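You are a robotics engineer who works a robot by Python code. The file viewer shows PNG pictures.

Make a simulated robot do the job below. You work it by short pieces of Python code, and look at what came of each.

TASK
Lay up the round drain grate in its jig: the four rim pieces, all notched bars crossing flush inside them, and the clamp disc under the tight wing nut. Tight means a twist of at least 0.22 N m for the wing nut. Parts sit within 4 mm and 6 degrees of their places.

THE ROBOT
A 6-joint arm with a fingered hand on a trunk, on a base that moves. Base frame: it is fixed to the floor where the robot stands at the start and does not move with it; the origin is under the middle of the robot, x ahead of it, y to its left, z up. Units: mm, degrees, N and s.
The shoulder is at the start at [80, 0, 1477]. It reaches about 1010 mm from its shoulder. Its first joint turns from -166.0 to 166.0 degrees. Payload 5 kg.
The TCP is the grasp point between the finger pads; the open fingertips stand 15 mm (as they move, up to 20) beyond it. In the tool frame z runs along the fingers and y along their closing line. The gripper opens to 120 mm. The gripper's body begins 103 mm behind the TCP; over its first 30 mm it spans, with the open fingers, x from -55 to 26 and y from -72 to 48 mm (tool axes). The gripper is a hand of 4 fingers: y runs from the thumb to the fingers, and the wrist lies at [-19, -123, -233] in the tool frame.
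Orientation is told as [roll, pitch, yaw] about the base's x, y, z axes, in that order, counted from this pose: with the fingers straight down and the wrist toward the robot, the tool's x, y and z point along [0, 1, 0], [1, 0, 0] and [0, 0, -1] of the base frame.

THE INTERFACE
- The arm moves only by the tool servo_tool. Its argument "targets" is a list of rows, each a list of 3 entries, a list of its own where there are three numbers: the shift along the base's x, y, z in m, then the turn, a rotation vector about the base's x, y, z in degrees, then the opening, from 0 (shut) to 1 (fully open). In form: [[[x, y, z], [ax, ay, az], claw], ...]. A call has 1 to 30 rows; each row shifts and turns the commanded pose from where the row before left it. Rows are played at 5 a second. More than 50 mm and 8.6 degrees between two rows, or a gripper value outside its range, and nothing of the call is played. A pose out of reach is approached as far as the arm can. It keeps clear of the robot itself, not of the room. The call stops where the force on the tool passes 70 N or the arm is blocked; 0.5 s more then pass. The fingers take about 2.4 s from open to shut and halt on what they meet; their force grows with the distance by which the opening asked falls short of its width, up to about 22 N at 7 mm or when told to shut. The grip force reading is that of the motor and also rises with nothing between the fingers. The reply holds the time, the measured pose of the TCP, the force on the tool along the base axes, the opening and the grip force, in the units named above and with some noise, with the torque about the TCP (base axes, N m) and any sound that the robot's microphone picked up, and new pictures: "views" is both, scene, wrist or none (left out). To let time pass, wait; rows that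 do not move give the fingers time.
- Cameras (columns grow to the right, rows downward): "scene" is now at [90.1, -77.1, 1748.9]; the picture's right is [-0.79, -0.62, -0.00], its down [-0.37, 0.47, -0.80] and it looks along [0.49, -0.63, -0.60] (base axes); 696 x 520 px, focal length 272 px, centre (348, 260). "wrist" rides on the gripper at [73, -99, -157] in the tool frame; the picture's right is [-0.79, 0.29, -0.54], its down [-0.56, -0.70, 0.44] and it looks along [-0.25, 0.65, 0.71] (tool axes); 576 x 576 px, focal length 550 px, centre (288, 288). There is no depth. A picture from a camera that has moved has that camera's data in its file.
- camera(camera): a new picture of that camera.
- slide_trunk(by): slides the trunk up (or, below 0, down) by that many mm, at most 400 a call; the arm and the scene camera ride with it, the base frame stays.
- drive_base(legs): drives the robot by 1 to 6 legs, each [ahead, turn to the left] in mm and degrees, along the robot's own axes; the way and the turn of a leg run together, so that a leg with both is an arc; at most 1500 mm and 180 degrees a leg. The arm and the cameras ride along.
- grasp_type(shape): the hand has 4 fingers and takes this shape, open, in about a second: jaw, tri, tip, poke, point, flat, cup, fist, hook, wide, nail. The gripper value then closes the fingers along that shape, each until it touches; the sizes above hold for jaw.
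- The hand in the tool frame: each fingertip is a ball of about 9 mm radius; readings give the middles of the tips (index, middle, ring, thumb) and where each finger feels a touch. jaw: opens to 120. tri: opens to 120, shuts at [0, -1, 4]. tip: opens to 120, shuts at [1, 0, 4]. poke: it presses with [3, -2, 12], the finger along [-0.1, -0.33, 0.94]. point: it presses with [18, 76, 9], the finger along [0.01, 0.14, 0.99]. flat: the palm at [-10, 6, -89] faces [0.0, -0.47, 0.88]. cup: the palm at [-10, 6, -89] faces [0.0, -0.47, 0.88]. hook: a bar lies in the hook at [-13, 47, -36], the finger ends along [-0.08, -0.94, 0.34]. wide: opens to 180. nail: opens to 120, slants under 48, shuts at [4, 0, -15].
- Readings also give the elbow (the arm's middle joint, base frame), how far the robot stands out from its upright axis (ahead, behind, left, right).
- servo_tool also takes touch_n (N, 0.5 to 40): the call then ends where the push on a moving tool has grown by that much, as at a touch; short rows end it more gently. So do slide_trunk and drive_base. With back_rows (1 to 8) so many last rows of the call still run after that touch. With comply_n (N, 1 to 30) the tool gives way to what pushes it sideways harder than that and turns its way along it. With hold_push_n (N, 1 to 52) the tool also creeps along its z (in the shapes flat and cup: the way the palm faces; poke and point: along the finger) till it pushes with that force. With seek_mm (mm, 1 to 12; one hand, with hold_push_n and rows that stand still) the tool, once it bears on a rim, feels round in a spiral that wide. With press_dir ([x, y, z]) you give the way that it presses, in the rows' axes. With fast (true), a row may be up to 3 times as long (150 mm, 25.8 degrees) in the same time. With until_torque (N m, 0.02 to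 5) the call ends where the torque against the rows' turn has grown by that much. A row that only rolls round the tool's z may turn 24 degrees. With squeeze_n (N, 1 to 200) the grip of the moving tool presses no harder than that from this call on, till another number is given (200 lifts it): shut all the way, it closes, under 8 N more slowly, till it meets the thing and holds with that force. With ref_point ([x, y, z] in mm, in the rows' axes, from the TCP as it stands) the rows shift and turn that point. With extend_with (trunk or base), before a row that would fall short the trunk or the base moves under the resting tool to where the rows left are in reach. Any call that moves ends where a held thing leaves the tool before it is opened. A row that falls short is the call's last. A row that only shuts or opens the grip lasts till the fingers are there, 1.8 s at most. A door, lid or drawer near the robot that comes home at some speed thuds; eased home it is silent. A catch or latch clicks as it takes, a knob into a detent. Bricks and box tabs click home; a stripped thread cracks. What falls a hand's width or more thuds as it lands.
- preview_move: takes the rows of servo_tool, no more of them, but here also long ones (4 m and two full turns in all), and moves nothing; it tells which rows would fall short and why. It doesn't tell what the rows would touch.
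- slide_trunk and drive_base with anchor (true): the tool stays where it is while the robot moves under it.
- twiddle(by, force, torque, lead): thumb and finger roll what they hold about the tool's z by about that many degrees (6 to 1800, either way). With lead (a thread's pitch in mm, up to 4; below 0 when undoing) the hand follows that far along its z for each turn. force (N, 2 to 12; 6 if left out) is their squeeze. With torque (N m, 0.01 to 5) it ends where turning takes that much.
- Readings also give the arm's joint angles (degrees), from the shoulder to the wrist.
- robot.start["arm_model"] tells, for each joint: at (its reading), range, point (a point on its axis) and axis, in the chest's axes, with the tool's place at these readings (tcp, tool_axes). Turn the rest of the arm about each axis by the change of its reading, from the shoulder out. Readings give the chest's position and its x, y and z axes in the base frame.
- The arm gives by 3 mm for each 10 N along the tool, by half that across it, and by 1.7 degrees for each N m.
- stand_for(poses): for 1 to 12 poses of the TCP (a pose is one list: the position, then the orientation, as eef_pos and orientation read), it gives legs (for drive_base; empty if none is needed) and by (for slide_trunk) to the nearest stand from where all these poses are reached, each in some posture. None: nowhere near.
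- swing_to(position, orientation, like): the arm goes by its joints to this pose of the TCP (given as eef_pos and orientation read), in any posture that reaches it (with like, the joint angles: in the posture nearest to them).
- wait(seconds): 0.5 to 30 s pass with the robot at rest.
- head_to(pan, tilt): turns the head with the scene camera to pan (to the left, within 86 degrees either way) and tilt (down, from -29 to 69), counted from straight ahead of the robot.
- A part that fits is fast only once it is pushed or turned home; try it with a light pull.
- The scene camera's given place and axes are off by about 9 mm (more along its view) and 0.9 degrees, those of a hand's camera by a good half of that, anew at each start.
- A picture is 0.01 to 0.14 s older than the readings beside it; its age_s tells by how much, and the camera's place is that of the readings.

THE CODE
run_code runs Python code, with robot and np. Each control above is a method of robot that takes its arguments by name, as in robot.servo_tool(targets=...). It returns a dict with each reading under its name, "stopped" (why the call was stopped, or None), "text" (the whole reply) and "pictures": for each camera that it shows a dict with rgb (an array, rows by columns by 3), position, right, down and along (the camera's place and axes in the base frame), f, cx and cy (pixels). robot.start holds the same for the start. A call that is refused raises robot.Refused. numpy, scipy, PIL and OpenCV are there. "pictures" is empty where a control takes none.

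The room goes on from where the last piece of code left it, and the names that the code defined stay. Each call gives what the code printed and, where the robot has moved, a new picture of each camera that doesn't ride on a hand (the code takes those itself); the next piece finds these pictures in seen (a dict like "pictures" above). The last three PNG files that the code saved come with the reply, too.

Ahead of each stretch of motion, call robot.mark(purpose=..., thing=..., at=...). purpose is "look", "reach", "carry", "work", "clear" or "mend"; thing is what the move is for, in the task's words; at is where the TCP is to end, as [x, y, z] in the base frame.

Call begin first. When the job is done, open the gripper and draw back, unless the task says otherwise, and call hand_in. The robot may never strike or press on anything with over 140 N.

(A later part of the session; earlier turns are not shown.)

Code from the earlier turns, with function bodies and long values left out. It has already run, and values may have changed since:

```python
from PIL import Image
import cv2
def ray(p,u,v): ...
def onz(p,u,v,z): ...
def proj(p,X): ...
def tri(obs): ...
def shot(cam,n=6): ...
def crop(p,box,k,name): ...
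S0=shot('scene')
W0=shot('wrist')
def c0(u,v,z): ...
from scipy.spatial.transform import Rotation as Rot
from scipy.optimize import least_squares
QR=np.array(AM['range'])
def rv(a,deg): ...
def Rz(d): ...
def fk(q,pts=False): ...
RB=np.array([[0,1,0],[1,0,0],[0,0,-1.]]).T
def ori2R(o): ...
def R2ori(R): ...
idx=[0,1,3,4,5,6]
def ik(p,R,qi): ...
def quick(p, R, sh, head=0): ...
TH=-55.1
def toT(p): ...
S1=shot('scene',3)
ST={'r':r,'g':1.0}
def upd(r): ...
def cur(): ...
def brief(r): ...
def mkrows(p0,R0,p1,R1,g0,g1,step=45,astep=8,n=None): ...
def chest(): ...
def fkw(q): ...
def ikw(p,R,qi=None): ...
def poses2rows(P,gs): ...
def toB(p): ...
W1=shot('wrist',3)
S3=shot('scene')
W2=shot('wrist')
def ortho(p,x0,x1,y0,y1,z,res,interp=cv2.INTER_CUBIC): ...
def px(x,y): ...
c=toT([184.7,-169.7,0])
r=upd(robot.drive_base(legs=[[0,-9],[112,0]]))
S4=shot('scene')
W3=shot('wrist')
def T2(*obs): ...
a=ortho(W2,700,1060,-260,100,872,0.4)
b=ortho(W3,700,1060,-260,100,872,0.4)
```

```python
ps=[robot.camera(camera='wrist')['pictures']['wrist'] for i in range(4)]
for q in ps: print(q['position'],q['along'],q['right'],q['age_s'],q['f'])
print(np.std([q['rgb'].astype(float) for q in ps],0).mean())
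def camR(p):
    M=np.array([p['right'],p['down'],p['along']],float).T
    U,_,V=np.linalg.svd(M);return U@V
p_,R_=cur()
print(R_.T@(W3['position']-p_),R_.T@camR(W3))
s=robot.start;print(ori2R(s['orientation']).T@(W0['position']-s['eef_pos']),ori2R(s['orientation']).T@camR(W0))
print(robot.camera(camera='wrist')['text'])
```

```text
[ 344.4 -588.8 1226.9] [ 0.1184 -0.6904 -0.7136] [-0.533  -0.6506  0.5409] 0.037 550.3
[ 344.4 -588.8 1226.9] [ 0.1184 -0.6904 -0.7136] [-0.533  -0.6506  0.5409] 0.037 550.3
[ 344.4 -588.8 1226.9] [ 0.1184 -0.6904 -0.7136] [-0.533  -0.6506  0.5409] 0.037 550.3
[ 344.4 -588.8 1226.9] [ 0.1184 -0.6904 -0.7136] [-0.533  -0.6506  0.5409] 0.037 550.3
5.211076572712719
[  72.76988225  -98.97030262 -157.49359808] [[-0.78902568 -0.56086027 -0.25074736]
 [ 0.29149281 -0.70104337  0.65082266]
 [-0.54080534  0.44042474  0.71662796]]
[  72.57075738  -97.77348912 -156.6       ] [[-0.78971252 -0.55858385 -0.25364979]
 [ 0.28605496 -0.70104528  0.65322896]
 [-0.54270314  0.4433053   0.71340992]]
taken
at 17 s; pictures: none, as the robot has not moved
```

```python
from scipy.ndimage import map_coordinates,gaussian_filter
RTB=Rz(TH)   # T -> base
CAL=np.zeros(6)
def cam(p,cal=None):
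    # corrected camera in frame T: returns R (cam->T), o
    if cal is None: cal=CAL if p['f']>400 else SCAL
    if '_R' not in p: p['_R']=RTB.T@camR(p);p['_o']=RTB.T@np.asarray(p['position'],float)
    return p['_R']@Rot.from_rotvec(np.radians(cal[3:])).as_matrix(),p['_o']+p['_R']@cal[:3]
SCAL=np.zeros(6)
def pj(p,X,cal=None):
    R,o=cam(p,cal);Y=(np.asarray(X,float)-o)@R
    return np.stack([p['cx']+p['f']*Y[...,0]/Y[...,2],p['cy']+p['f']*Y[...,1]/Y[...,2]],-1)
def bp(p,u,v,z,cal=None):
    R,o=cam(p,cal);d=R@np.array([(u-p['cx'])/p['f'],(v-p['cy'])/p['f'],1]);return o+d*(z-o[2])/d[2]
def samp(img,uv):
    return np.stack([map_coordinates(img[...,c],[uv[...,1]-0.5,uv[...,0]-0.5],order=1,mode='nearest') for c in range(img.shape[2])],-1)
def orth(p,x0,x1,y0,y1,z,res):
    xs=np.arange(x1,x0,-res)-res/2;ys=np.arange(y1,y0,-res)-res/2
    X,Y=np.meshgrid(xs,ys,indexing='ij')
    uv=pj(p,np.stack([X,Y,np.full_like(X,z,dtype=float)],-1)).astype(np.float32)
    return cv2.remap(p['rgb'],uv[...,0]-0.5,uv[...,1]-0.5,cv2.INTER_CUBIC)
BL=[(i,j) for i in range(-3,4) for j in range(-3,4) if abs(i)+abs(j)<=4]
E=[]
for (i,j) in BL:
    for (a,b) in[(1,0),(-1,0),(0,1),(0,-1)]:
        if (i+a,j+b) in BL:
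            for s in(-9,-3,3,9): E.append((i,j,a,b,s))
E=np.array(E,float)
def jigpts(J,E,off=0):
    # J: cx,cy,z,yaw,pitch, half sizes for +x,-x,+y,-y
    i,j,a,b,s=E.T
    h=np.where(a>0,J[5],np.where(a<0,J[6],np.where(b>0,J[7],J[8])))+off
    L=np.stack([i*J[4]+a*h+np.abs(b)*s,j*J[4]+b*h+np.abs(a)*s,0*i],-1)
    return L@Rz(J[3]).T+J[:3]
def jigobs(p,J,w=2.2,cal=None):
    img=p['rgb'].astype(float)
    offs=np.arange(-w,w+.01,0.1)
    UV=np.stack([pj(p,jigpts(J,E,o),cal) for o in offs],1)
    pr=samp(img,UV)[...,1]
    pr=gaussian_filter(pr,(0,2),mode='nearest')
    g=-np.gradient(pr,axis=1);k=g.argmax(1)
    uv=UV[np.arange(len(E)),k]
    inn=samp(img,pj(p,jigpts(J,E,-5),cal));out=samp(img,pj(p,jigpts(J,E,2.5),cal))
    ok=(k>1)&(k<len(offs)-2)&(inn[:,1]>inn[:,0]*1.05)&(inn[:,1]>inn[:,2]*1.3)&(out[:,1]<inn[:,1]*.68)&(uv>3).all(1)&(uv<573).all(1)
    E2=E.copy();E2[:,4]+=1
    t=pj(p,jigpts(J,E2),cal)-pj(p,jigpts(J,E),cal);t/=np.linalg.norm(t,axis=1)[:,None]
    return E[ok],uv[ok],np.stack([-t[ok,1],t[ok,0]],-1)
def fitone(p,J0,its=(4,3,2)):
    J=np.array(J0,float)
    for w in its:
        e,uv,nn=jigobs(p,J,w)
        def f(x):
            K=J.copy();K[[0,1,3,4]]=x[:4];K[5:]=x[4];return ((pj(p,jigpts(K,e))-uv)*nn).sum(1)
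        r=least_squares(f,np.r_[J[[0,1,3,4]],J[5]],loss='soft_l1',f_scale=.4);J[[0,1,3,4]]=r.x[:4];J[5:]=r.x[4]
    return J,len(e),np.sqrt(np.mean(r.fun**2))
Ja=fitone(W2,[861,-83,872,0.6,34.6,14,14,14,14]);print(Ja)
Jb=fitone(W3,[862,-87.5,872,0.6,34.6,14,14,14,14]);print(Jb)
crop(W0,(250,130,420,400),5,'a.png')
```

```text
(array([ 8.62042666e+02, -8.26230302e+01,  8.72000000e+02,  5.10409517e-01,
        3.48327757e+01,  1.39894621e+01,  1.39894621e+01,  1.39894621e+01,
        1.39894621e+01]), 406, np.float64(0.39213822470580095))
(array([ 8.63209469e+02, -8.67038552e+01,  8.72000000e+02,  4.94344107e-01,
        3.48620076e+01,  1.38426409e+01,  1.38426409e+01,  1.38426409e+01,
        1.38426409e+01]), 406, np.float64(0.39347040999038285))
at 17 s; pictures: a.png
```

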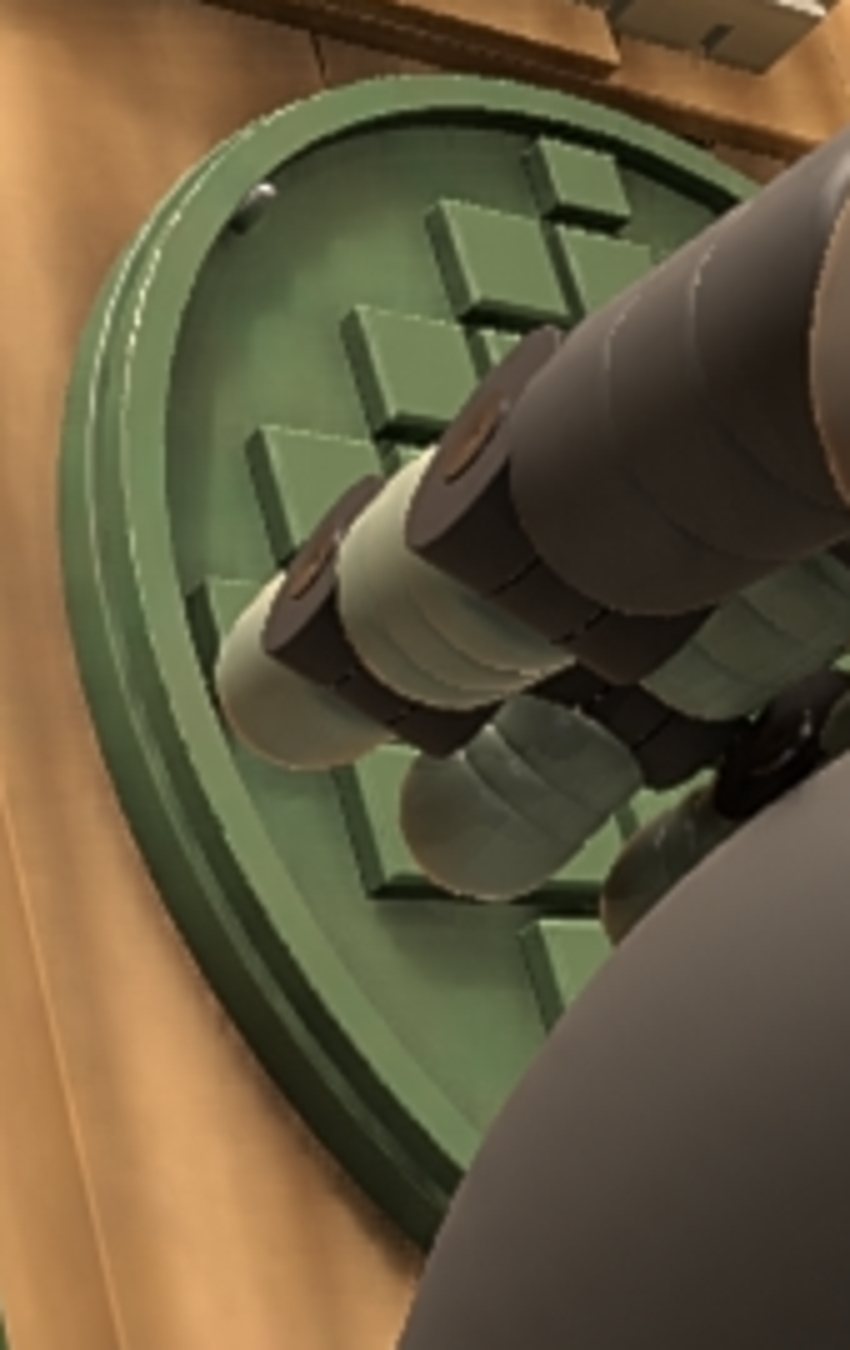

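```python
HE=[]  # samples of nominal camera pose in tool frame
def he_add(r,p):
    R=ori2R(r['orientation']);HE.append(np.r_[R.T@(p['position']-np.array(r['eef_pos'])),Rot.from_matrix(R.T@camR(p)).as_rotvec()])
he_add(robot.start,W0);he_add(ST['r'],W3)
he_add({'orientation':[0.1,-0.1,-50.0],'eef_pos':[346.7,-594.2,1068.8]},W2)
he_add({'orientation':R2ori(RTB@ori2R([-0.4,0.2,55.])),'eef_pos':toB([366.5,267.5,1068.3])},W1)
print(np.round(HE,3))
def he():
    m=np.mean(HE,0);return Rot.from_rotvec(m[3:]).as_matrix(),m[:3]
def tool(p):
    # TCP pose in T from the camera's given pose
    cam(p);Rc,oc=he();R=p['_R']@Rc.T;return p['_o']-R@oc,R
def toolcam(cal):
    Rc,oc=he();return Rc@Rot.from_rotvec(np.radians(cal[3:])).as_matrix(),oc+Rc@cal[:3]
OBS=[(W2,)+jigobs(W2,Ja[0],1.8),(W3,)+jigobs(W3,Jb[0],1.8)]
P0=[(-1,3,-1,1,441,202),(-1,3,-1,-1,468,315),(-2,2,-1,1,358,308),(-2,2,-1,-1,385,422),(-3,1,-1,1,262,427),(-3,-1,-1,-1,380,875),(-2,-2,-1,1,540,920)]
TIPS=[([7.6,67.6,4.1],[(218,690),(226,722),(243,747),(270,763),(300,769)]),([-13.6,68.1,4.4],[(402,810),(410,845),(430,872),(460,892),(495,898)])]
def resid(x):
    cal=x[:6];J=x[6:15];out=[]
    for p,e,uv,nn in OBS: out.append(((pj(p,jigpts(J,e),cal)-uv)*nn).sum(1)/0.4/np.sqrt(len(e)/40))
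    for i,j,a,b,u,v in P0:
        X=Rz(J[3])@np.array([i*J[4]+a*(J[5]-.2),j*J[4]+b*(J[5]-.2),0])+J[:3]
        out.append((pj(W0,X,cal)-[250+u/5,130+v/5])/0.8)
    Rc,oc=toolcam(cal)
    for c,pts in TIPS:
        for u,v in pts:
            d=Rc@np.array([(250+u/5-288)/550.3,(130+v/5-288)/550.3,1]);d/=np.linalg.norm(d)
            out.append([(np.linalg.norm(np.cross(np.array(c)-oc,d))-x[15])/0.6])
    out+= [cal[:3]/3.5,cal[3:]/0.35,[(x[15]-9)/.5],(J[6:]-J[5])/0.3]
    return np.concatenate(out)
x0=np.r_[np.zeros(6),865,-85,860,.5,36,14.4,14.4,14.4,14.4,9]
r=least_squares(resid,x0);np.set_printoptions(suppress=True,precision=2,linewidth=160)
print(r.x);print(np.sqrt(np.diag(np.linalg.inv(r.jac.T@r.jac))));print(r.fun[-34:])
```

```text
[[  72.571  -97.773 -156.6     -0.61     0.84     2.455]
 [  72.77   -98.97  -157.494   -0.606    0.835    2.453]
 [  72.656  -98.12  -157.445   -0.61     0.836    2.454]
 [  73.27   -97.86  -157.375   -0.606    0.839    2.453]]
[ -1.78   0.52  -8.2   -0.3    0.47   0.78 863.17 -86.45 867.98  -0.5   35.81  14.36  14.73  14.07  14.1    9.06]
[0.63 0.66 1.18 0.11 0.09 0.08 0.64 0.63 1.16 0.09 0.05 0.12 0.13 0.21 0.22 0.47]
[-0.83 -0.34  0.75 -2.59 -1.11 -0.13  0.57 -0.53 -0.82  0.23  1.27  1.92 -0.36  1.04  0.14  0.48  0.59  0.04 -0.64 -0.41 -0.06 -0.01  0.1  -0.1  -0.51  0.15
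 -2.34 -0.86  1.35  2.23  0.11  1.21 -0.98 -0.88]
at 17 s; pictures: none, as the robot has not moved
```

```python
print('wall',T2((W2,735,56),(W3,418,-20))[0],T2((W2,978,89),(W3,0,0))[0])
print('brick a',T2((W2,793,269),(W3,558,174)))
print('brick b',T2((W2,767,258),(W3,529,160)))
print('floorwall',toT(onz(S0,100,345,0)),toT(onz(S0,10,340,0)),toT(onz(S4,60,328,0)))
print('fan hub',[toT(tri([(S3,530,328),(S4,510,341)])[0])],tri([(S3,530,328),(S4,510,341)])[1])
print('fan right',toT(tri([(S3,640,338),(S4,615,335)])[0]))
a=orth(S4,660,1260,-330,570,860,0.6);Image.fromarray(a).save('a.png')
a=orth(S0,660,1260,-330,570,860,0.6);Image.fromarray(a).save('b.png')
im=np.vstack([S0['rgb'][250:420,400:660],S3['rgb'][230:400,400:660],S4['rgb'][230:400,400:660]]);Image.fromarray(im).resize((780,1530),Image.BICUBIC).save('c.png')
```

```text
wall [1105.8   -6.7 1001. ] [ 745.   -24.5 1175.2]
brick a (array([1238.7, -115.3,  880.5]), [array([0.1, 1.2]), array([-0.2, -1.3])])
brick b (array([1252.1,  -99.7,  867.3]), [array([0.1, 0.4]), array([-0. , -0.5])])
floorwall [1281.61 1977.72    0.  ] [1287.48 2707.33    0.  ] [1262.59 1878.21    0.  ]
fan hub [array([ 675.68, -415.7 ,  992.53])] [array([0.3, 0. ]), array([-0.3,  0. ])]
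fan right [ 665.77 -689.14 1009.85]
at 17 s; pictures: a.png, b.png, c.png
```

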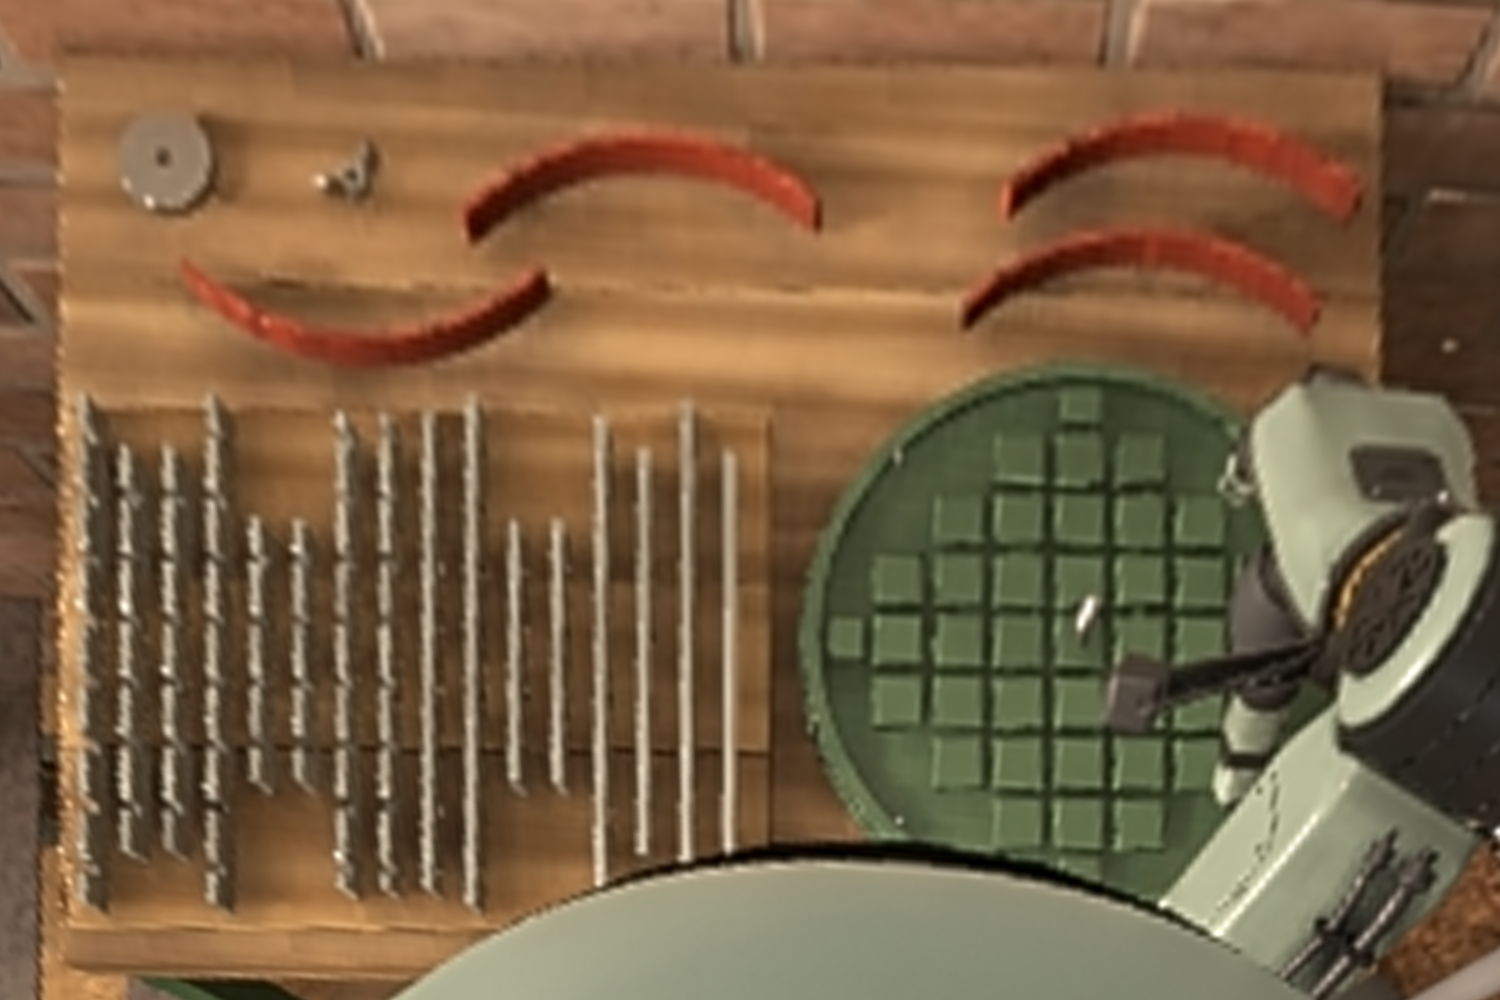

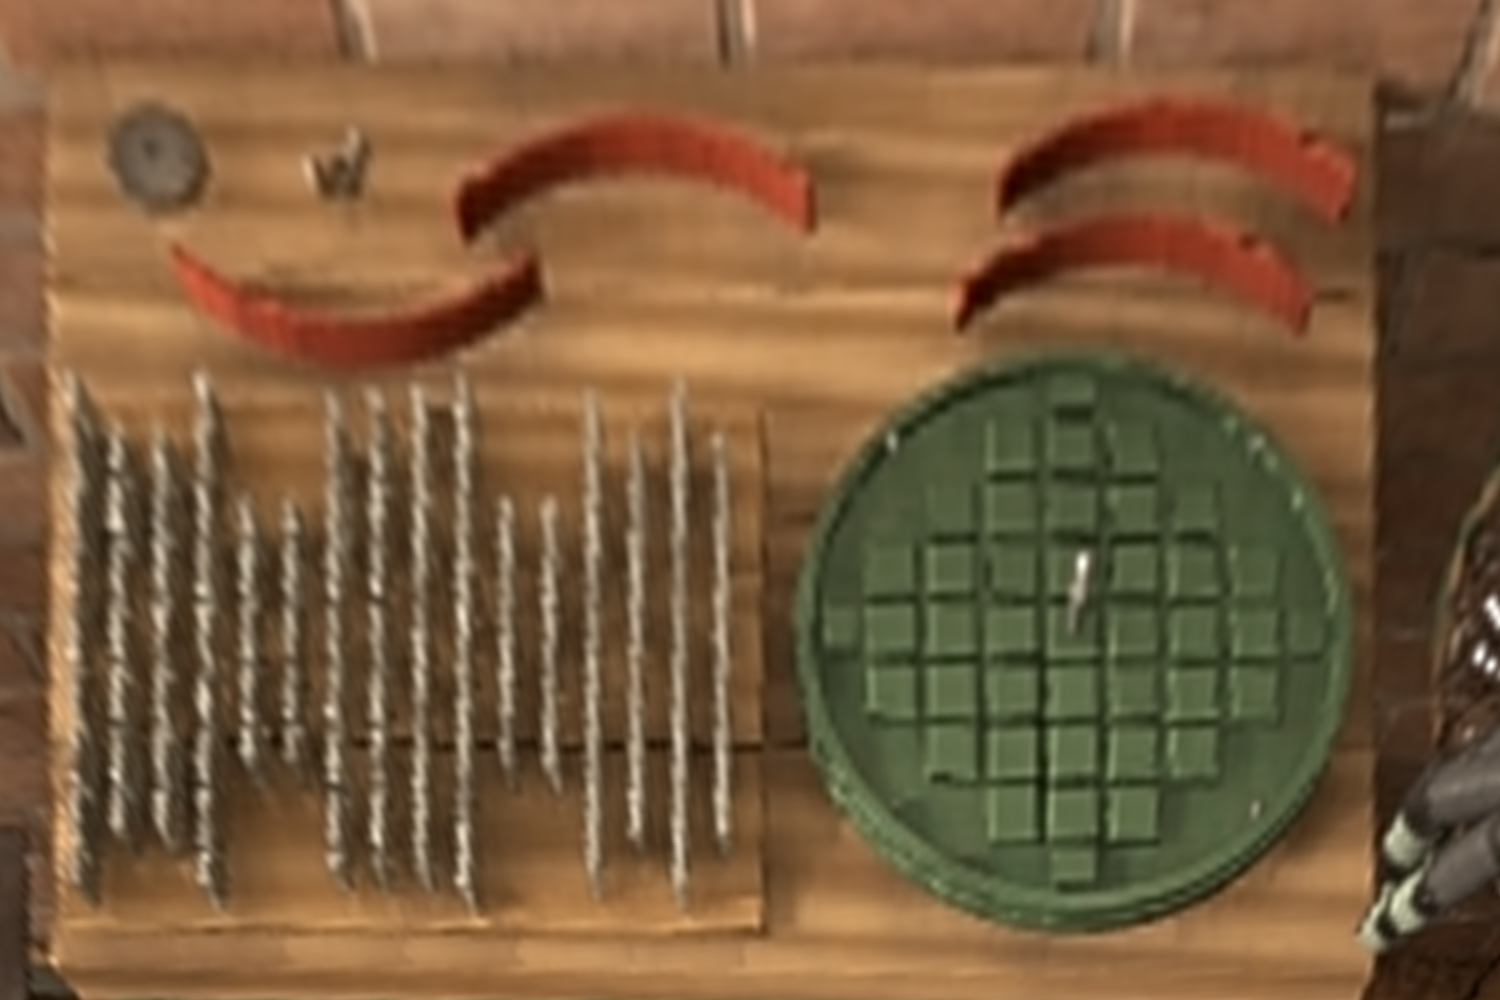

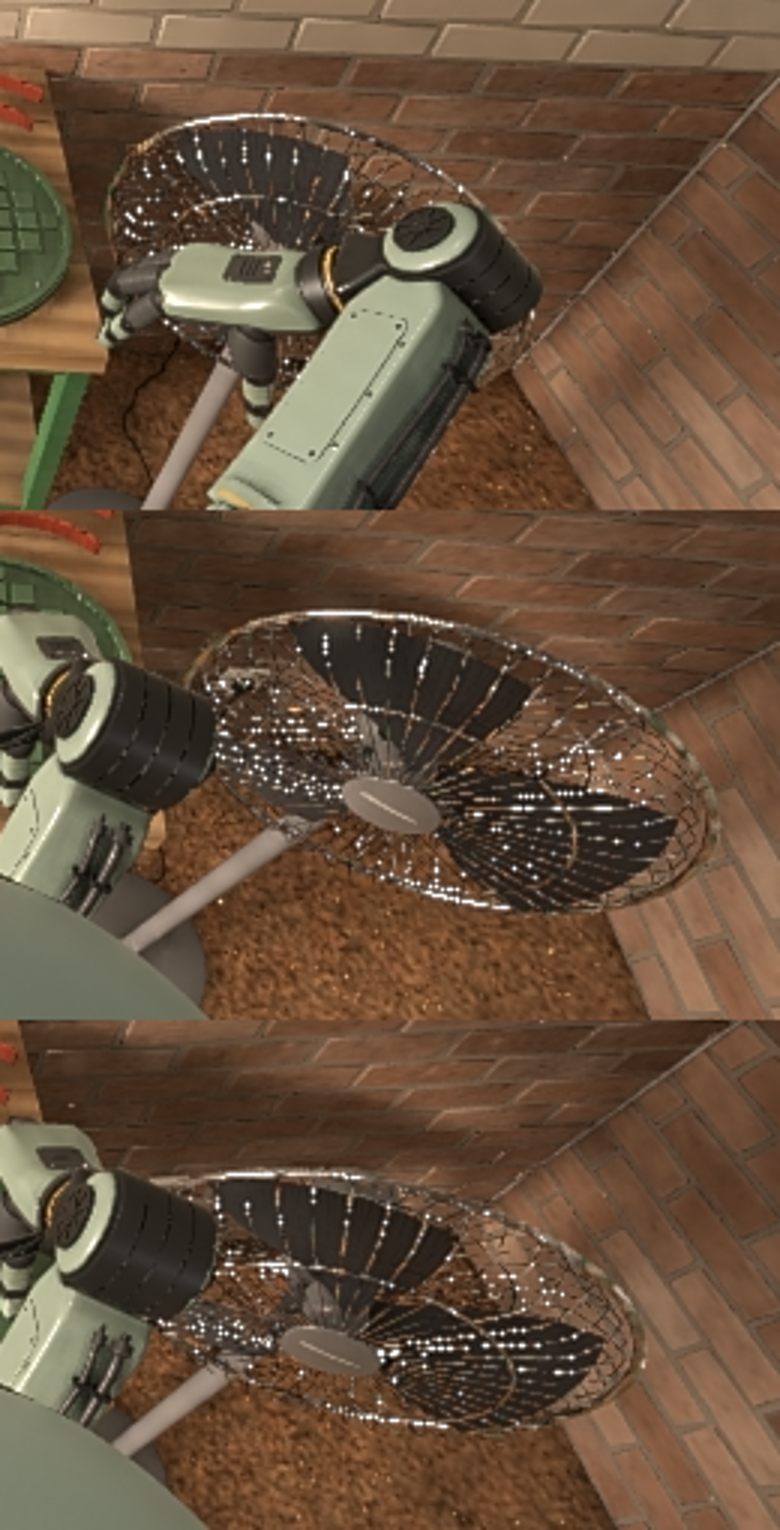

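```python
FO=[(S0,[(400+u/3,250+v/3) for u,v in[(107,215),(130,155),(190,122),(260,114),(340,128),(420,160),(480,205),(535,310),(490,380)]]),
(S3,[(400+u/3,230+(v-510)/3) for u,v in[(188,680),(240,625),(340,613),(450,622),(560,658),(650,712),(716,815),(690,885),(600,910)]]),
(S4,[(400+u/3,230+(v-1020)/3) for u,v in[(170,1180),(330,1172),(450,1185),(560,1232),(643,1350),(600,1412),(500,1432)]]),
(W2,[(u/2,v/2) for u,v in[(843,1130),(880,1040),(960,960),(1060,920),(1140,912)]]),(W3,[(u/2,v/2) for u,v in[(960,950),(1060,948),(1140,955)]])]
th=np.linspace(0,2*np.pi,2000)
def ring(x):
    M=Rz(x[4])@rv([0,1,0],x[5]);return x[:3]+x[3]*np.stack([0*th,np.cos(th),np.sin(th)],-1)@M.T
def f(x):
    X=ring(x);o=[]
    for p,pts in FO:
        uv=pj(p,X)
        for q in pts:o.append(np.linalg.norm(uv-q,axis=1).min()*300/p['f'])
    return np.array(o)
r=least_squares(f,[740,-440,990,200,0,10],diff_step=1e-3,loss='soft_l1');print(r.x,r.fun)
FAN=ring(r.x);print(np.round(FAN[::125]))
```

```text
[ 707.54 -433.05  998.83  202.82  -30.51    1.03] [0.56 1.   0.4  0.17 0.51 0.06 0.15 1.4  0.25 0.09 1.21 1.47 0.5  0.28 0.2  1.14 1.91 0.44 3.06 0.64 4.41 4.17 1.07 0.55 0.29 0.75 0.48 1.   1.04 0.58 1.19
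 0.32 0.37]
[[ 811. -258.  999.]
 [ 804. -272. 1076.]
 [ 783. -311. 1142.]
 [ 750. -368. 1186.]
 [ 711. -435. 1202.]
 [ 671. -502. 1186.]
 [ 637. -558. 1142.]
 [ 614. -595. 1076.]
 [ 605. -608.  999.]
 [ 611. -594.  921.]
 [ 633. -555.  855.]
 [ 665. -498.  811.]
 [ 705. -431.  796.]
 [ 744. -364.  812.]
 [ 778. -308.  856.]
 [ 802. -271.  922.]]
at 17 s; pictures: none, as the robot has not moved
```

```python
FX=r.x.copy();FM=Rz(FX[4])@rv([0,1,0],FX[5])
fp=[]
for rr,dd in[(203,0),(200,-15),(190,-30),(160,-42),(100,-45),(200,20),(190,45),(160,70),(100,85),(60,150)]:
    t=np.linspace(0,2*np.pi,90);fp.append(FX[:3]+np.stack([0*t+dd,rr*np.cos(t),rr*np.sin(t)],-1)@FM.T)
FANP=np.vstack(fp)
from scipy.spatial import cKDTree
FT=cKDTree(FANP)
def Ry(d): return rv([0,1,0],d) if d else np.eye(3)
def G(phi,al=25): return Rz(phi)@RB@Ry(-al)
HS=[((x,y,z),18) for x in(-42,-15,11) for y,z in[(32,-60),(32,-95),(10,-125),(-20,-150),(-44,-120)]]+[((73,-99,-157),32),((30,-90,-170),25),((-19,-81,-177),45),((-19,-123,-233),75),((0,-45,-70),22),((0,-25,-30),14),((8,25,-30),14)]
def check(pT,RT,qi=None,dz=0):
    c,A=chest();c=c+[0,0,dz]
    if qi is None: qi=ST['r']['joint angles']
    q,e=ik(A.T@(RTB@pT-c),A.T@RTB@RT,qi)
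    _,_,P=fk(q,True);P=[RTB.T@(c+A@x) for x in P]
    cl=min(FT.query(pT+RT@np.array(s,float))[0]-rad for s,rad in HS)
    for t in np.linspace(0,1,8): cl=min(cl,FT.query(P[3]*(1-t)+P[5]*t)[0]-62)
    mar=np.minimum(q-QR[:,0],QR[:,1]-q)[idx].min()
    return q,e,mar,cl,P[3]
cx,cy=863,-86
PS={'r4':(1112,-115,873,0),'r3':(1178,-137,873,0),'r2':(1168,185,873,0),'r1':(1040,352,873,0),'back':(cx+154,cy,885,0),'front':(cx-154,cy,885,0),'frontUp':(cx-154,cy,940,0),'left':(cx,cy+154,885,90),'leftUp':(cx,cy+154,930,90),'right':(cx,cy-154,885,-90),'rightUp':(cx,cy-154,925,-90),
'bL':(865,520,885,90),'bLup':(865,520,930,90),'bR':(865,133,930,90),'jL':(cx,cy+126,930,90),'jL0':(cx,cy+18,950,90),'jR0+':(cx,cy-18,950,90),'jR1+':(cx,cy-54,890,90),'jR0-':(cx,cy-18,950,-90),'jR-':(cx,cy-126,930,-90),'jN':(cx-126,cy,940,0),'jF':(cx+126,cy,885,0)}
for al,dz in[(25,0),(25,-40),(20,-40),(15,-40)]:
    print('al',al,'dz',dz)
    for n,(x,y,z,ph) in PS.items():
        q,e,mar,cl,el=check(np.array([x,y,z],float),G(ph,al),[0,20,0,90,0.2*ph,-70,-ph*.8],dz)
        print('  %-8s'%n,np.round(q[idx]),'err %.1f mar %.0f fan %.0f'%(e,mar,cl),np.round(el))
```

```text
al 25 dz 0
  r4       [  3.  27.  63. -19. -50.  -9.] err 0.0 mar 61 fan 195 [ 652.   11. 1131.]
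  r3       [  5.  42.  36. -23. -38.  -4.] err 0.0 mar 34 fan 203 [ 735.   -6. 1201.]
  r2       [-24.  54.  12. -48. -45.  40.] err 3.2 mar 10 fan 408 [ 766.  162. 1268.]
  r1       [-43.  40.  39. -44. -68.  44.] err 0.0 mar 37 fan 457 [ 664.  226. 1192.]
  back     [  1.  11.  88. -19. -60. -11.] err 0.0 mar 55 fan 204 [ 554.   29. 1085.]
  front    [ 13. -32. 128. -11. -53. -22.] err 0.0 mar 19 fan 144 [ 259.   94. 1112.]
  frontUp  [ 13. -32. 137. -10. -62. -24.] err 0.0 mar 10 fan 142 [ 262.   93. 1110.]
  left     [  11.   -3.  105.   42.  -90. -109.] err 0.0 mar 25 fan 137 [ 454.   35. 1068.]
  leftUp   [  11.   -2.  112.   42.  -95. -104.] err 0.0 mar 20 fan 150 [ 462.   33. 1069.]
  right    [  13.   22.   73.  -44. -102.   58.] err 0.0 mar 13 fan 8 [ 617.  -16. 1114.]
  rightUp  [  13.   22.   79.  -45. -107.   53.] err 0.0 mar 8 fan 4 [ 618.  -16. 1115.]
  bL       [-50.  17.  80.  13. -55. -56.] err 0.0 mar 60 fan 413 [ 545.  152. 1099.]
  bLup     [-50.  18.  87.  12. -63. -54.] err 0.0 mar 52 fan 414 [ 548.  155. 1100.]
  bR       [  1.  -3. 113.  39. -89. -97.] err 0.0 mar 26 fan 211 [ 453.   39. 1068.]
  jL       [  15.   -1.  111.   43.  -98. -107.] err 0.0 mar 17 fan 123 [ 469.   29. 1069.]
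  jL0      [  30.    7.  105.   47. -109. -115.] err 0.0 mar 6 fan 35 [ 508.   -8. 1077.]
  jR0+     [  34.   10.  102.   47. -111. -118.] err 0.0 mar 4 fan 5 [ 521.  -25. 1082.]
  jR1+     [  37.   11.   89.   44. -106. -129.] err 0.0 mar 9 fan -57 [ 526.  -38. 1085.]
  jR0-     [  -2.   19.   88.  -46. -121.   59.] err 0.0 mar -6 fan 111 [ 608.   33. 1106.]
  jR-      [  10.   21.   82.  -45. -110.   54.] err 0.0 mar 5 fan 18 [ 614.   -5. 1111.]
  jN       [ 10. -27. 134. -11. -65. -22.] err 0.0 mar 13 fan 138 [ 288.   78. 1097.]
  jF       [  2.   7.  93. -18. -61. -11.] err 0.0 mar 54 fan 195 [ 527.   31. 1078.]
al 25 dz -40
  r4       [  3.  26.  71. -18. -57. -12.] err 0.0 mar 58 fan 191 [ 650.   12. 1089.]
  r3       [  5.  39.  48. -19. -47.  -9.] err 0.0 mar 46 fan 192 [ 721.   -4. 1147.]
  r2       [-25.  46.  36. -39. -57.  27.] err 0.0 mar 34 fan 371 [ 735.  151. 1181.]
  r1       [-43.  38.  50. -42. -74.  37.] err 0.0 mar 41 fan 441 [ 655.  219. 1141.]
  back     [  1.  12.  94. -18. -66. -13.] err 0.0 mar 49 fan 204 [ 559.   28. 1047.]
  front    [ 13. -32. 134. -10. -59. -24.] err 0.0 mar 13 fan 144 [ 260.   94. 1071.]
  frontUp  [ 13. -30. 143.  -9. -70. -26.] err 0.0 mar 4 fan 142 [ 271.   90. 1066.]
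  left     [  11.   -2.  111.   42.  -95. -105.] err 0.0 mar 20 fan 137 [ 461.   34. 1028.]
  leftUp   [  11.   -0.  117.   43. -100.  -99.] err 0.0 mar 15 fan 150 [ 473.   30. 1029.]
  right    [  13.   22.   79.  -45. -107.   53.] err 0.0 mar 8 fan 8 [ 618.  -16. 1075.]
  rightUp  [  13.   23.   84.  -46. -111.   48.] err 0.0 mar 4 fan 4 [ 623.  -18. 1078.]
  bL       [-50.  17.  86.  12. -62. -54.] err 0.0 mar 53 fan 410 [ 547.  154. 1060.]
  bLup     [-50.  19.  92.  11. -69. -53.] err 0.0 mar 46 fan 412 [ 553.  160. 1064.]
  bR       [  1.  -1. 118.  39. -94. -92.] err 0.0 mar 21 fan 211 [ 465.   38. 1029.]
  jL       [  15.    1.  116.   44. -103. -102.] err 0.0 mar 12 fan 123 [ 480.   25. 1030.]
  jL0      [  30.    9.  110.   48. -113. -110.] err 0.0 mar 2 fan 35 [ 519.  -15. 1040.]
  jR0+     [  34.   11.  106.   49. -115. -113.] err 0.0 mar -0 fan 5 [ 530.  -32. 1045.]
  jR1+     [  37.   12.   95.   46. -110. -124.] err 0.0 mar 5 fan -57 [ 529.  -41. 1047.]
  jR0-     [  -2.   21.   93.  -49. -125.   54.] err 0.0 mar -10 fan 111 [ 617.   33. 1070.]
  jR-      [  10.   22.   87.  -47. -114.   49.] err 0.0 mar 1 fan 18 [ 620.   -7. 1075.]
  jN       [ 10. -26. 140. -11. -72. -24.] err 0.0 mar 7 fan 138 [ 299.   75. 1053.]
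  jF       [  2.   8.  99. -17. -67. -14.] err 0.0 mar 48 fan 195 [ 532.   30. 1039.]
al 20 dz -40
  r4       [  5.  27.  71. -12. -58. -14.] err 0.0 mar 57 fan 178 [ 652.    4. 1091.]
  r3       [  6.  40.  48. -12. -48. -12.] err 0.0 mar 46 fan 181 [ 723.  -13. 1150.]
  r2       [-23.  43.  41. -33. -57.  23.] err 0.0 mar 39 fan 357 [ 728.  139. 1168.]
  r1       [-42.  35.  56. -38. -73.  36.] err 0.0 mar 42 fan 426 [ 648.  204. 1128.]
  back     [  4.  13.  94. -12. -67. -14.] err 0.0 mar 48 fan 187 [ 561.   23. 1048.]
  front    [ 19. -31. 135.  -1. -62. -30.] err 0.0 mar 12 fan 138 [ 275.  110. 1067.]
  frontUp  [ 19. -29. 143.  -1. -73. -30.] err 0.0 mar 4 fan 136 [ 287.  105. 1061.]
  left     [  10.    1.  109.   41.  -99. -101.] err 0.0 mar 16 fan 138 [ 480.   29. 1030.]
  leftUp   [  10.    3.  115.   42. -104.  -95.] err 0.0 mar 11 fan 152 [ 493.   26. 1032.]
  right    [  14.   20.   84.  -43. -105.   54.] err 0.0 mar 10 fan 3 [ 602.  -13. 1067.]
  rightUp  [  14.   21.   89.  -44. -109.   50.] err 0.0 mar 6 fan -0 [ 608.  -15. 1070.]
  bL       [-48.  20.  84.  15. -65. -54.] err 0.0 mar 50 fan 410 [ 560.  161. 1066.]
  bLup     [-48.  21.  90.  15. -72. -52.] err 0.0 mar 43 fan 412 [ 566.  166. 1070.]
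  bR       [  1.   2. 116.  39. -99. -89.] err 0.0 mar 16 fan 213 [ 486.   36. 1031.]
  jL       [  14.    4.  114.   43. -107.  -98.] err 0.0 mar 8 fan 126 [ 499.   19. 1033.]
  jL0      [  28.   11.  108.   47. -116. -106.] err 0.0 mar -1 fan 40 [ 535.  -22. 1045.]
  jR0+     [  32.   14.  104.   47. -118. -110.] err 0.0 mar -3 fan 12 [ 545.  -39. 1050.]
  jR1+     [  36.   14.   93.   44. -113. -121.] err 0.0 mar 2 fan -50 [ 543.  -48. 1052.]
  jR0-     [  -2.   18.   97.  -47. -123.   56.] err 0.0 mar -8 fan 109 [ 602.   33. 1063.]
  jR-      [  11.   20.   92.  -45. -112.   51.] err 0.0 mar 3 fan 14 [ 605.   -4. 1067.]
  jN       [ 16. -24. 141.  -3. -75. -27.] err 0.0 mar 6 fan 132 [ 312.   86. 1050.]
  jF       [  4.   9. 100. -11. -68. -15.] err 0.0 mar 47 fan 178 [ 535.   25. 1040.]
al 15 dz -40
  r4       [  7.  28.  70.  -5. -59. -16.] err 0.0 mar 56 fan 165 [ 654.   -5. 1094.]
  r3       [  8.  41.  47.  -6. -49. -15.] err 0.0 mar 45 fan 170 [ 725.  -23. 1154.]
  r2       [-21.  42.  46. -27. -57.  21.] err 0.0 mar 44 fan 344 [ 722.  128. 1158.]
  r1       [-40.  33.  61. -33. -72.  35.] err 0.0 mar 43 fan 414 [ 642.  191. 1117.]
  back     [  6.  13.  94.  -6. -69. -15.] err 0.0 mar 46 fan 170 [ 564.   17. 1049.]
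  front    [ 25. -29. 135.   7. -66. -35.] err 0.0 mar 12 fan 132 [ 292.  122. 1063.]
  frontUp  [ 25. -27. 143.   7. -77. -34.] err 0.0 mar 4 fan 130 [ 305.  114. 1056.]
  left     [  10.    4.  107.   40. -102.  -97.] err 0.0 mar 13 fan 141 [ 499.   25. 1033.]
  leftUp   [  10.    6.  112.   42. -108.  -92.] err 0.0 mar 7 fan 155 [ 512.   22. 1035.]
  right    [  14.   17.   89.  -41. -102.   56.] err 0.0 mar 13 fan -3 [ 585.  -10. 1059.]
  rightUp  [  14.   18.   94.  -42. -107.   52.] err 0.0 mar 8 fan -5 [ 592.  -12. 1062.]
  bL       [-47.  22.  82.  19. -69. -54.] err 0.0 mar 46 fan 410 [ 574.  167. 1073.]
  bLup     [-47.  23.  87.  18. -75. -51.] err 0.0 mar 40 fan 412 [ 580.  172. 1077.]
  bR       [   0.    4.  114.   39. -103.  -85.] err 0.0 mar 12 fan 216 [ 507.   35. 1034.]
  jL       [  14.    7.  111.   43. -110.  -95.] err 0.0 mar 5 fan 130 [ 518.   14. 1037.]
  jL0      [  27.   14.  105.   45. -119. -103.] err 0.0 mar -4 fan 47 [ 550.  -28. 1050.]
  jR0+     [  31.   16.  102.   45. -121. -107.] err 0.0 mar -6 fan 19 [ 560.  -45. 1056.]
  jR1+     [  34.   17.   90.   42. -115. -118.] err 0.0 mar -0 fan -39 [ 557.  -55. 1058.]
  jR0-     [  -2.   16.  102.  -46. -121.   59.] err 0.0 mar -6 fan 107 [ 586.   33. 1056.]
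  jR-      [  11.   17.   96.  -43. -110.   53.] err 0.0 mar 5 fan 11 [ 589.   -2. 1060.]
  jN       [ 21. -23. 140.   4. -78. -30.] err 0.0 mar 7 fan 126 [ 326.   93. 1046.]
  jF       [  7.   9. 100.  -5. -70. -16.] err 0.0 mar 45 fan 161 [ 538.   20. 1041.]
at 17 s; pictures: none, as the robot has not moved
```

```python
crop(W3,(20,90,220,250),8,'a.png')
crop(W2,(40,280,240,520),6,'b.png')
crop(W3,(210,230,330,470),6,'c.png')
```

```text
at 17 s; pictures: a.png, b.png, c.png
```

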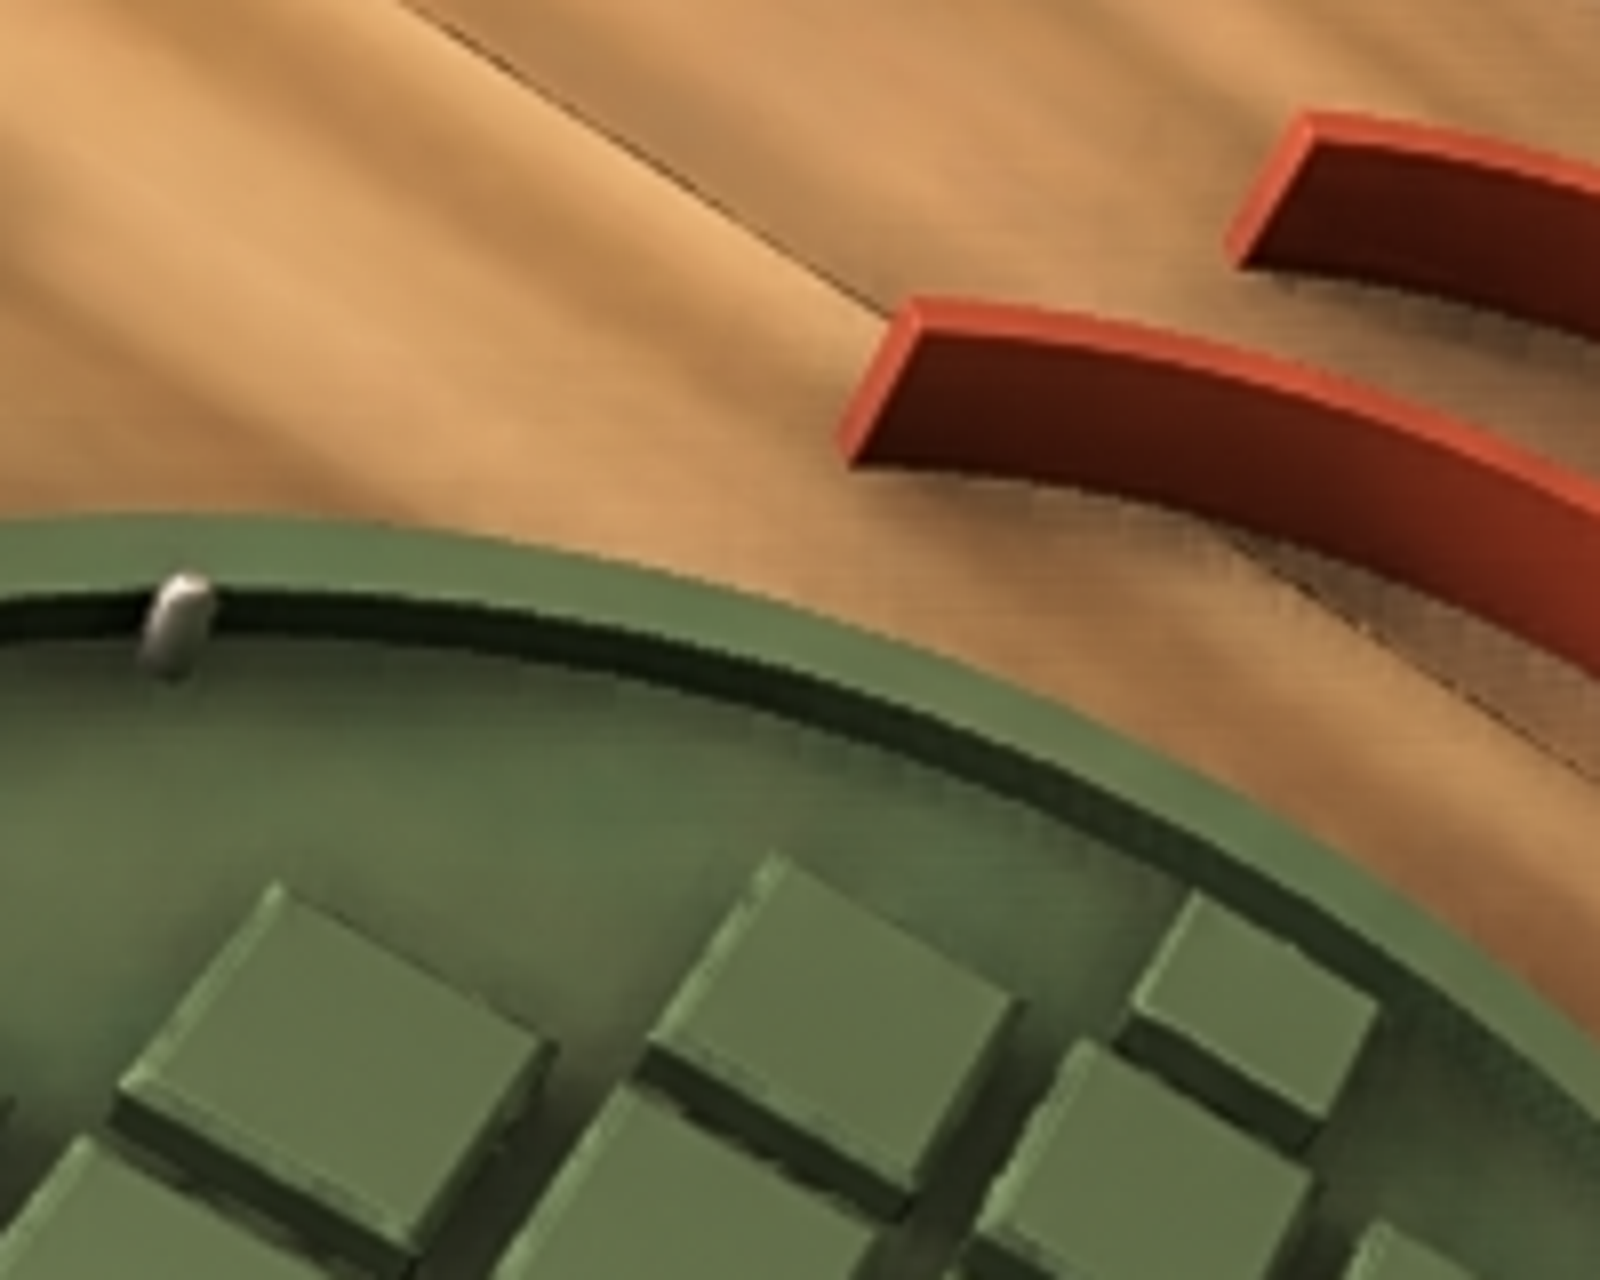

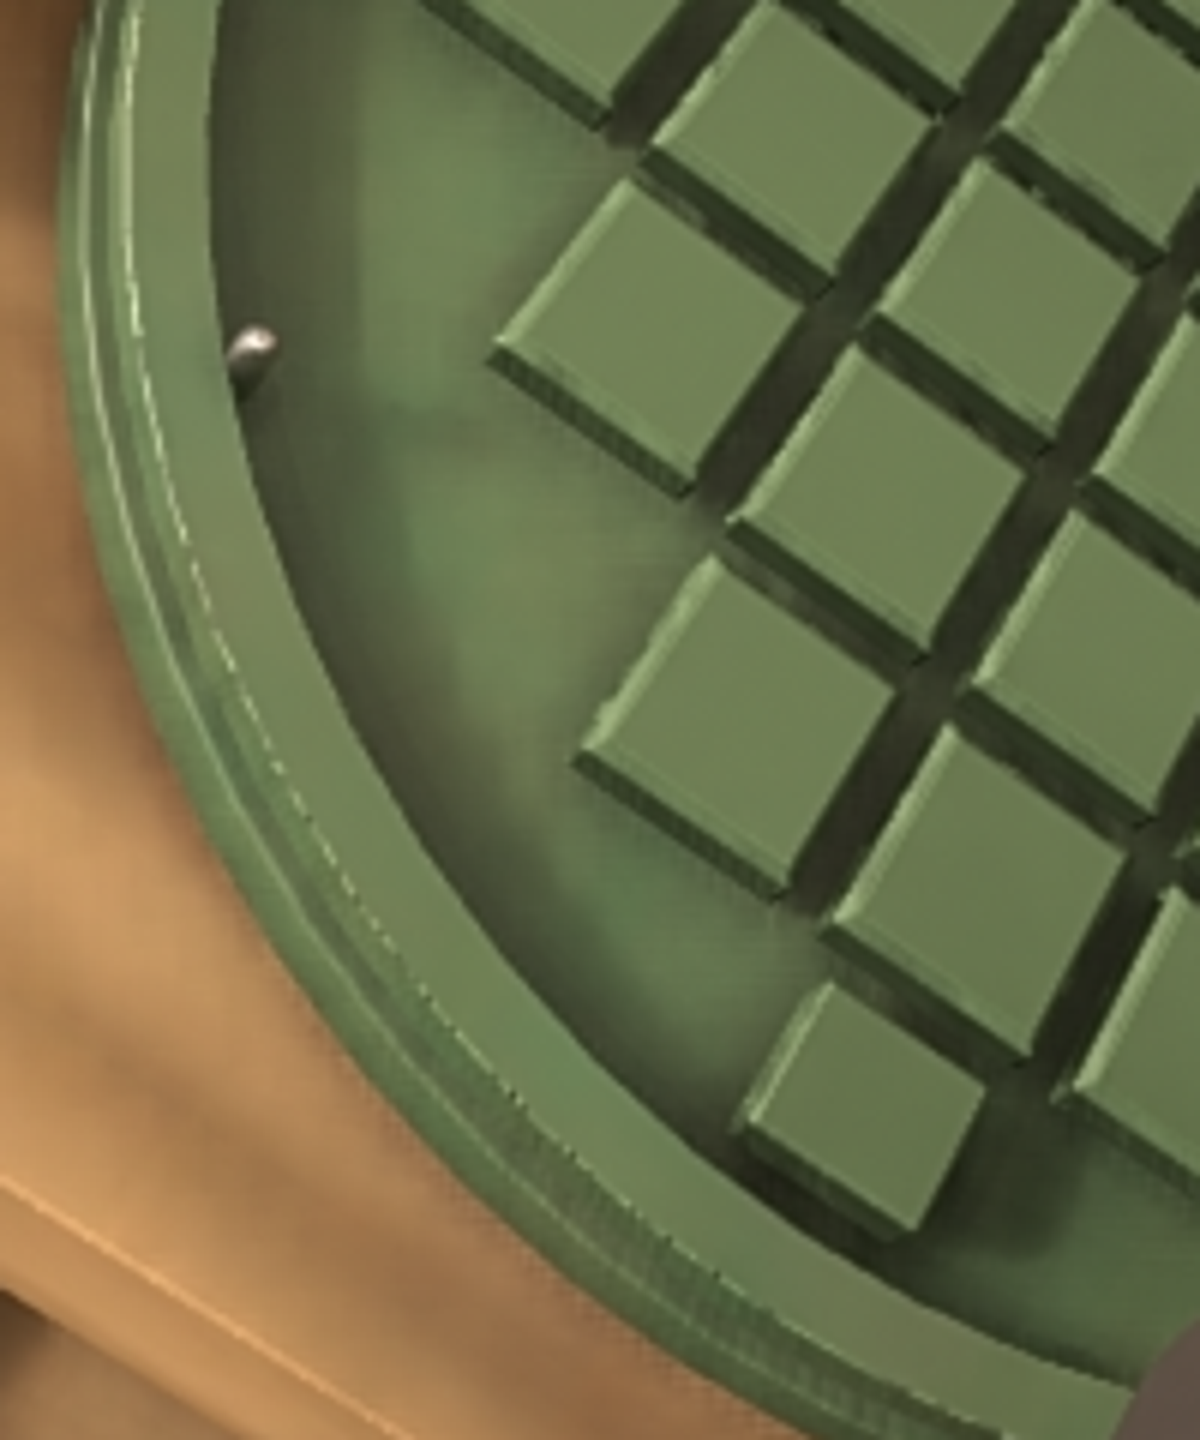

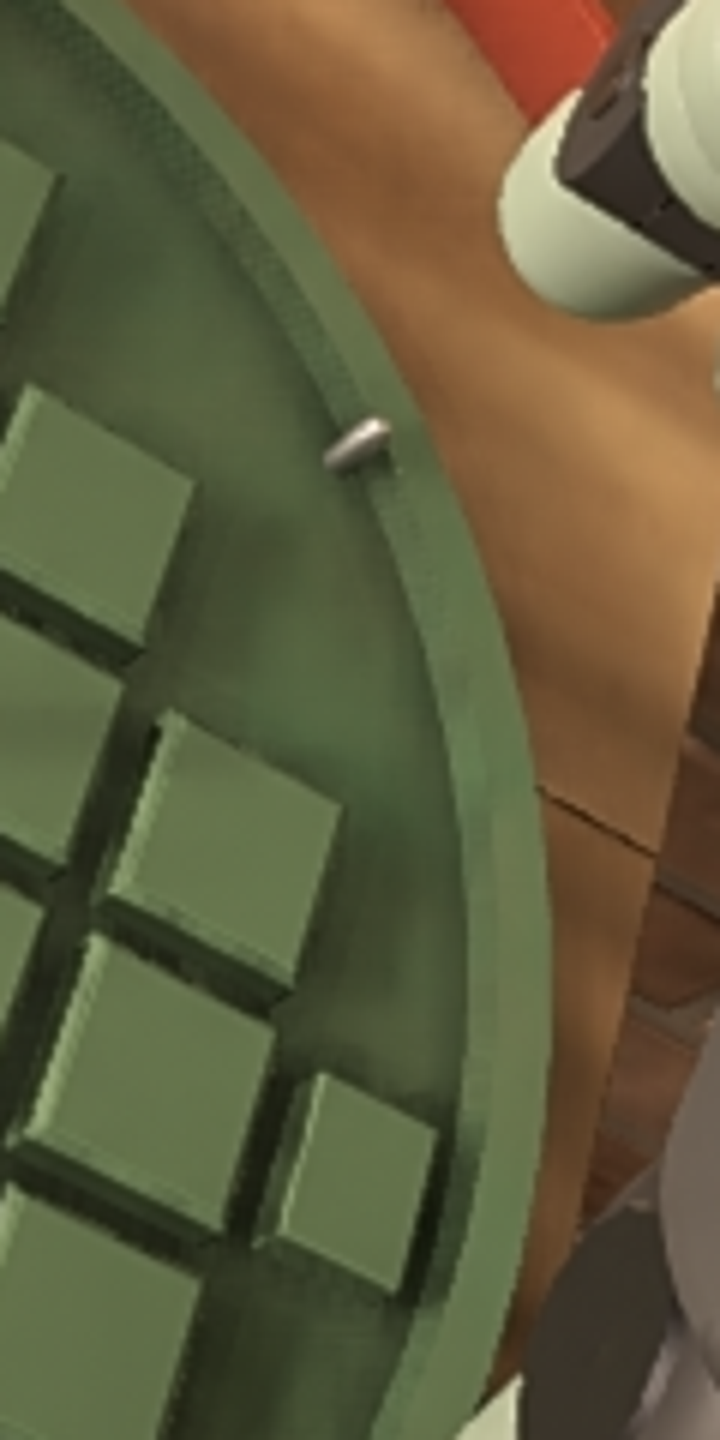

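```python
def vh(p,top,bot,zb):
    B=bp(p,*bot,zb)
    r=least_squares(lambda h:pj(p,B+[0,0,h[0]])-top,[10.]);return np.round(B,1),r.x,r.fun
A=lambda u,v:(20+u/8,90+v/8)
print('rim',vh(W3,A(932,335),A(857,468),842),vh(W3,A(1320,140),A(1243,270),842))
print('block',vh(W3,A(1322,1120),A(1308,1150),855))
print('pin',vh(W3,A(187,585),A(170,660),855))
Jb=fitone(W3,[866,-90,861,0.5,36,14.4,14.4,14.4,14.4]);print(Jb)
c=Jb[0][:2]
for u,v in[(300,592),(500,608),(800,680),(1100,808),(1400,990)]: print('walltop in',np.linalg.norm(bp(W3,*A(u,v),861)[:2]-c),end=' ')
print()
for u,v in[(300,635),(500,648),(800,725),(1100,855)]: print('wallbot in',np.linalg.norm(bp(W3,*A(u,v),855)[:2]-c),end=' ')
print()
for u,v in[(210,150),(245,440),(350,720),(520,970),(760,1200),(1050,1360)]: print('near wall',np.linalg.norm(bp(W2,40+u/6,280+v/6,861)[:2]-fitone(W2,[867.5,-83.5,861,.5,36,14.4,14.4,14.4,14.4])[0][:2]),end=' ')
print()
print('small blk',[bp(W3,*A(u,v),861)[:2]-c for u,v in[(1197,892),(1377,1008),(1322,1120),(1133,1002)]])
print('rim top',[bp(W3,*A(u,v),866)[:2] for u,v in[(912,298),(932,335),(1300,372),(1295,405)]])
```

```text
rim (array([1062.6,  -20.4,  842. ]), array([23.97]), array([-0.43, -0.23])) (array([1129.5,  -43.9,  842. ]), array([24.12]), array([0.09, 0.06]))
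block (array([999.3, -99.8, 855. ]), array([5.33]), array([0.74, 0.58]))
pin (array([975.9,  19.4, 855. ]), array([11.54]), array([1.19, 0.44]))
(array([868.89, -87.7 , 861.  ,   0.5 ,  35.94,  14.27,  14.27,  14.27,  14.27]), 406, np.float64(0.38851067140052037))
walltop in 155.29404552642828 walltop in 155.70657686790224 walltop in 155.0005730598748 walltop in 153.43934400892354 walltop in 152.92442691897355 
wallbot in 154.5640780468655 wallbot in 155.39409947623741 wallbot in 154.1715277354121 wallbot in 152.6451809686822 
near wall 153.60551963968675 near wall 153.50990965863934 near wall 153.65987765877088 near wall 153.34204715207397 near wall 153.80200051095994 near wall 154.2230243395311 
small blk [array([148.52,  12.  ]), array([148.26, -10.96]), array([130.  , -11.23]), array([130.06,  12.1 ])]
rim top [array([1065.81,  -16.87]), array([1062.6 ,  -20.82]), array([1092.14,  -56.17]), array([1086.82,  -57.64])]
at 17 s; pictures: none, as the robot has not moved
```

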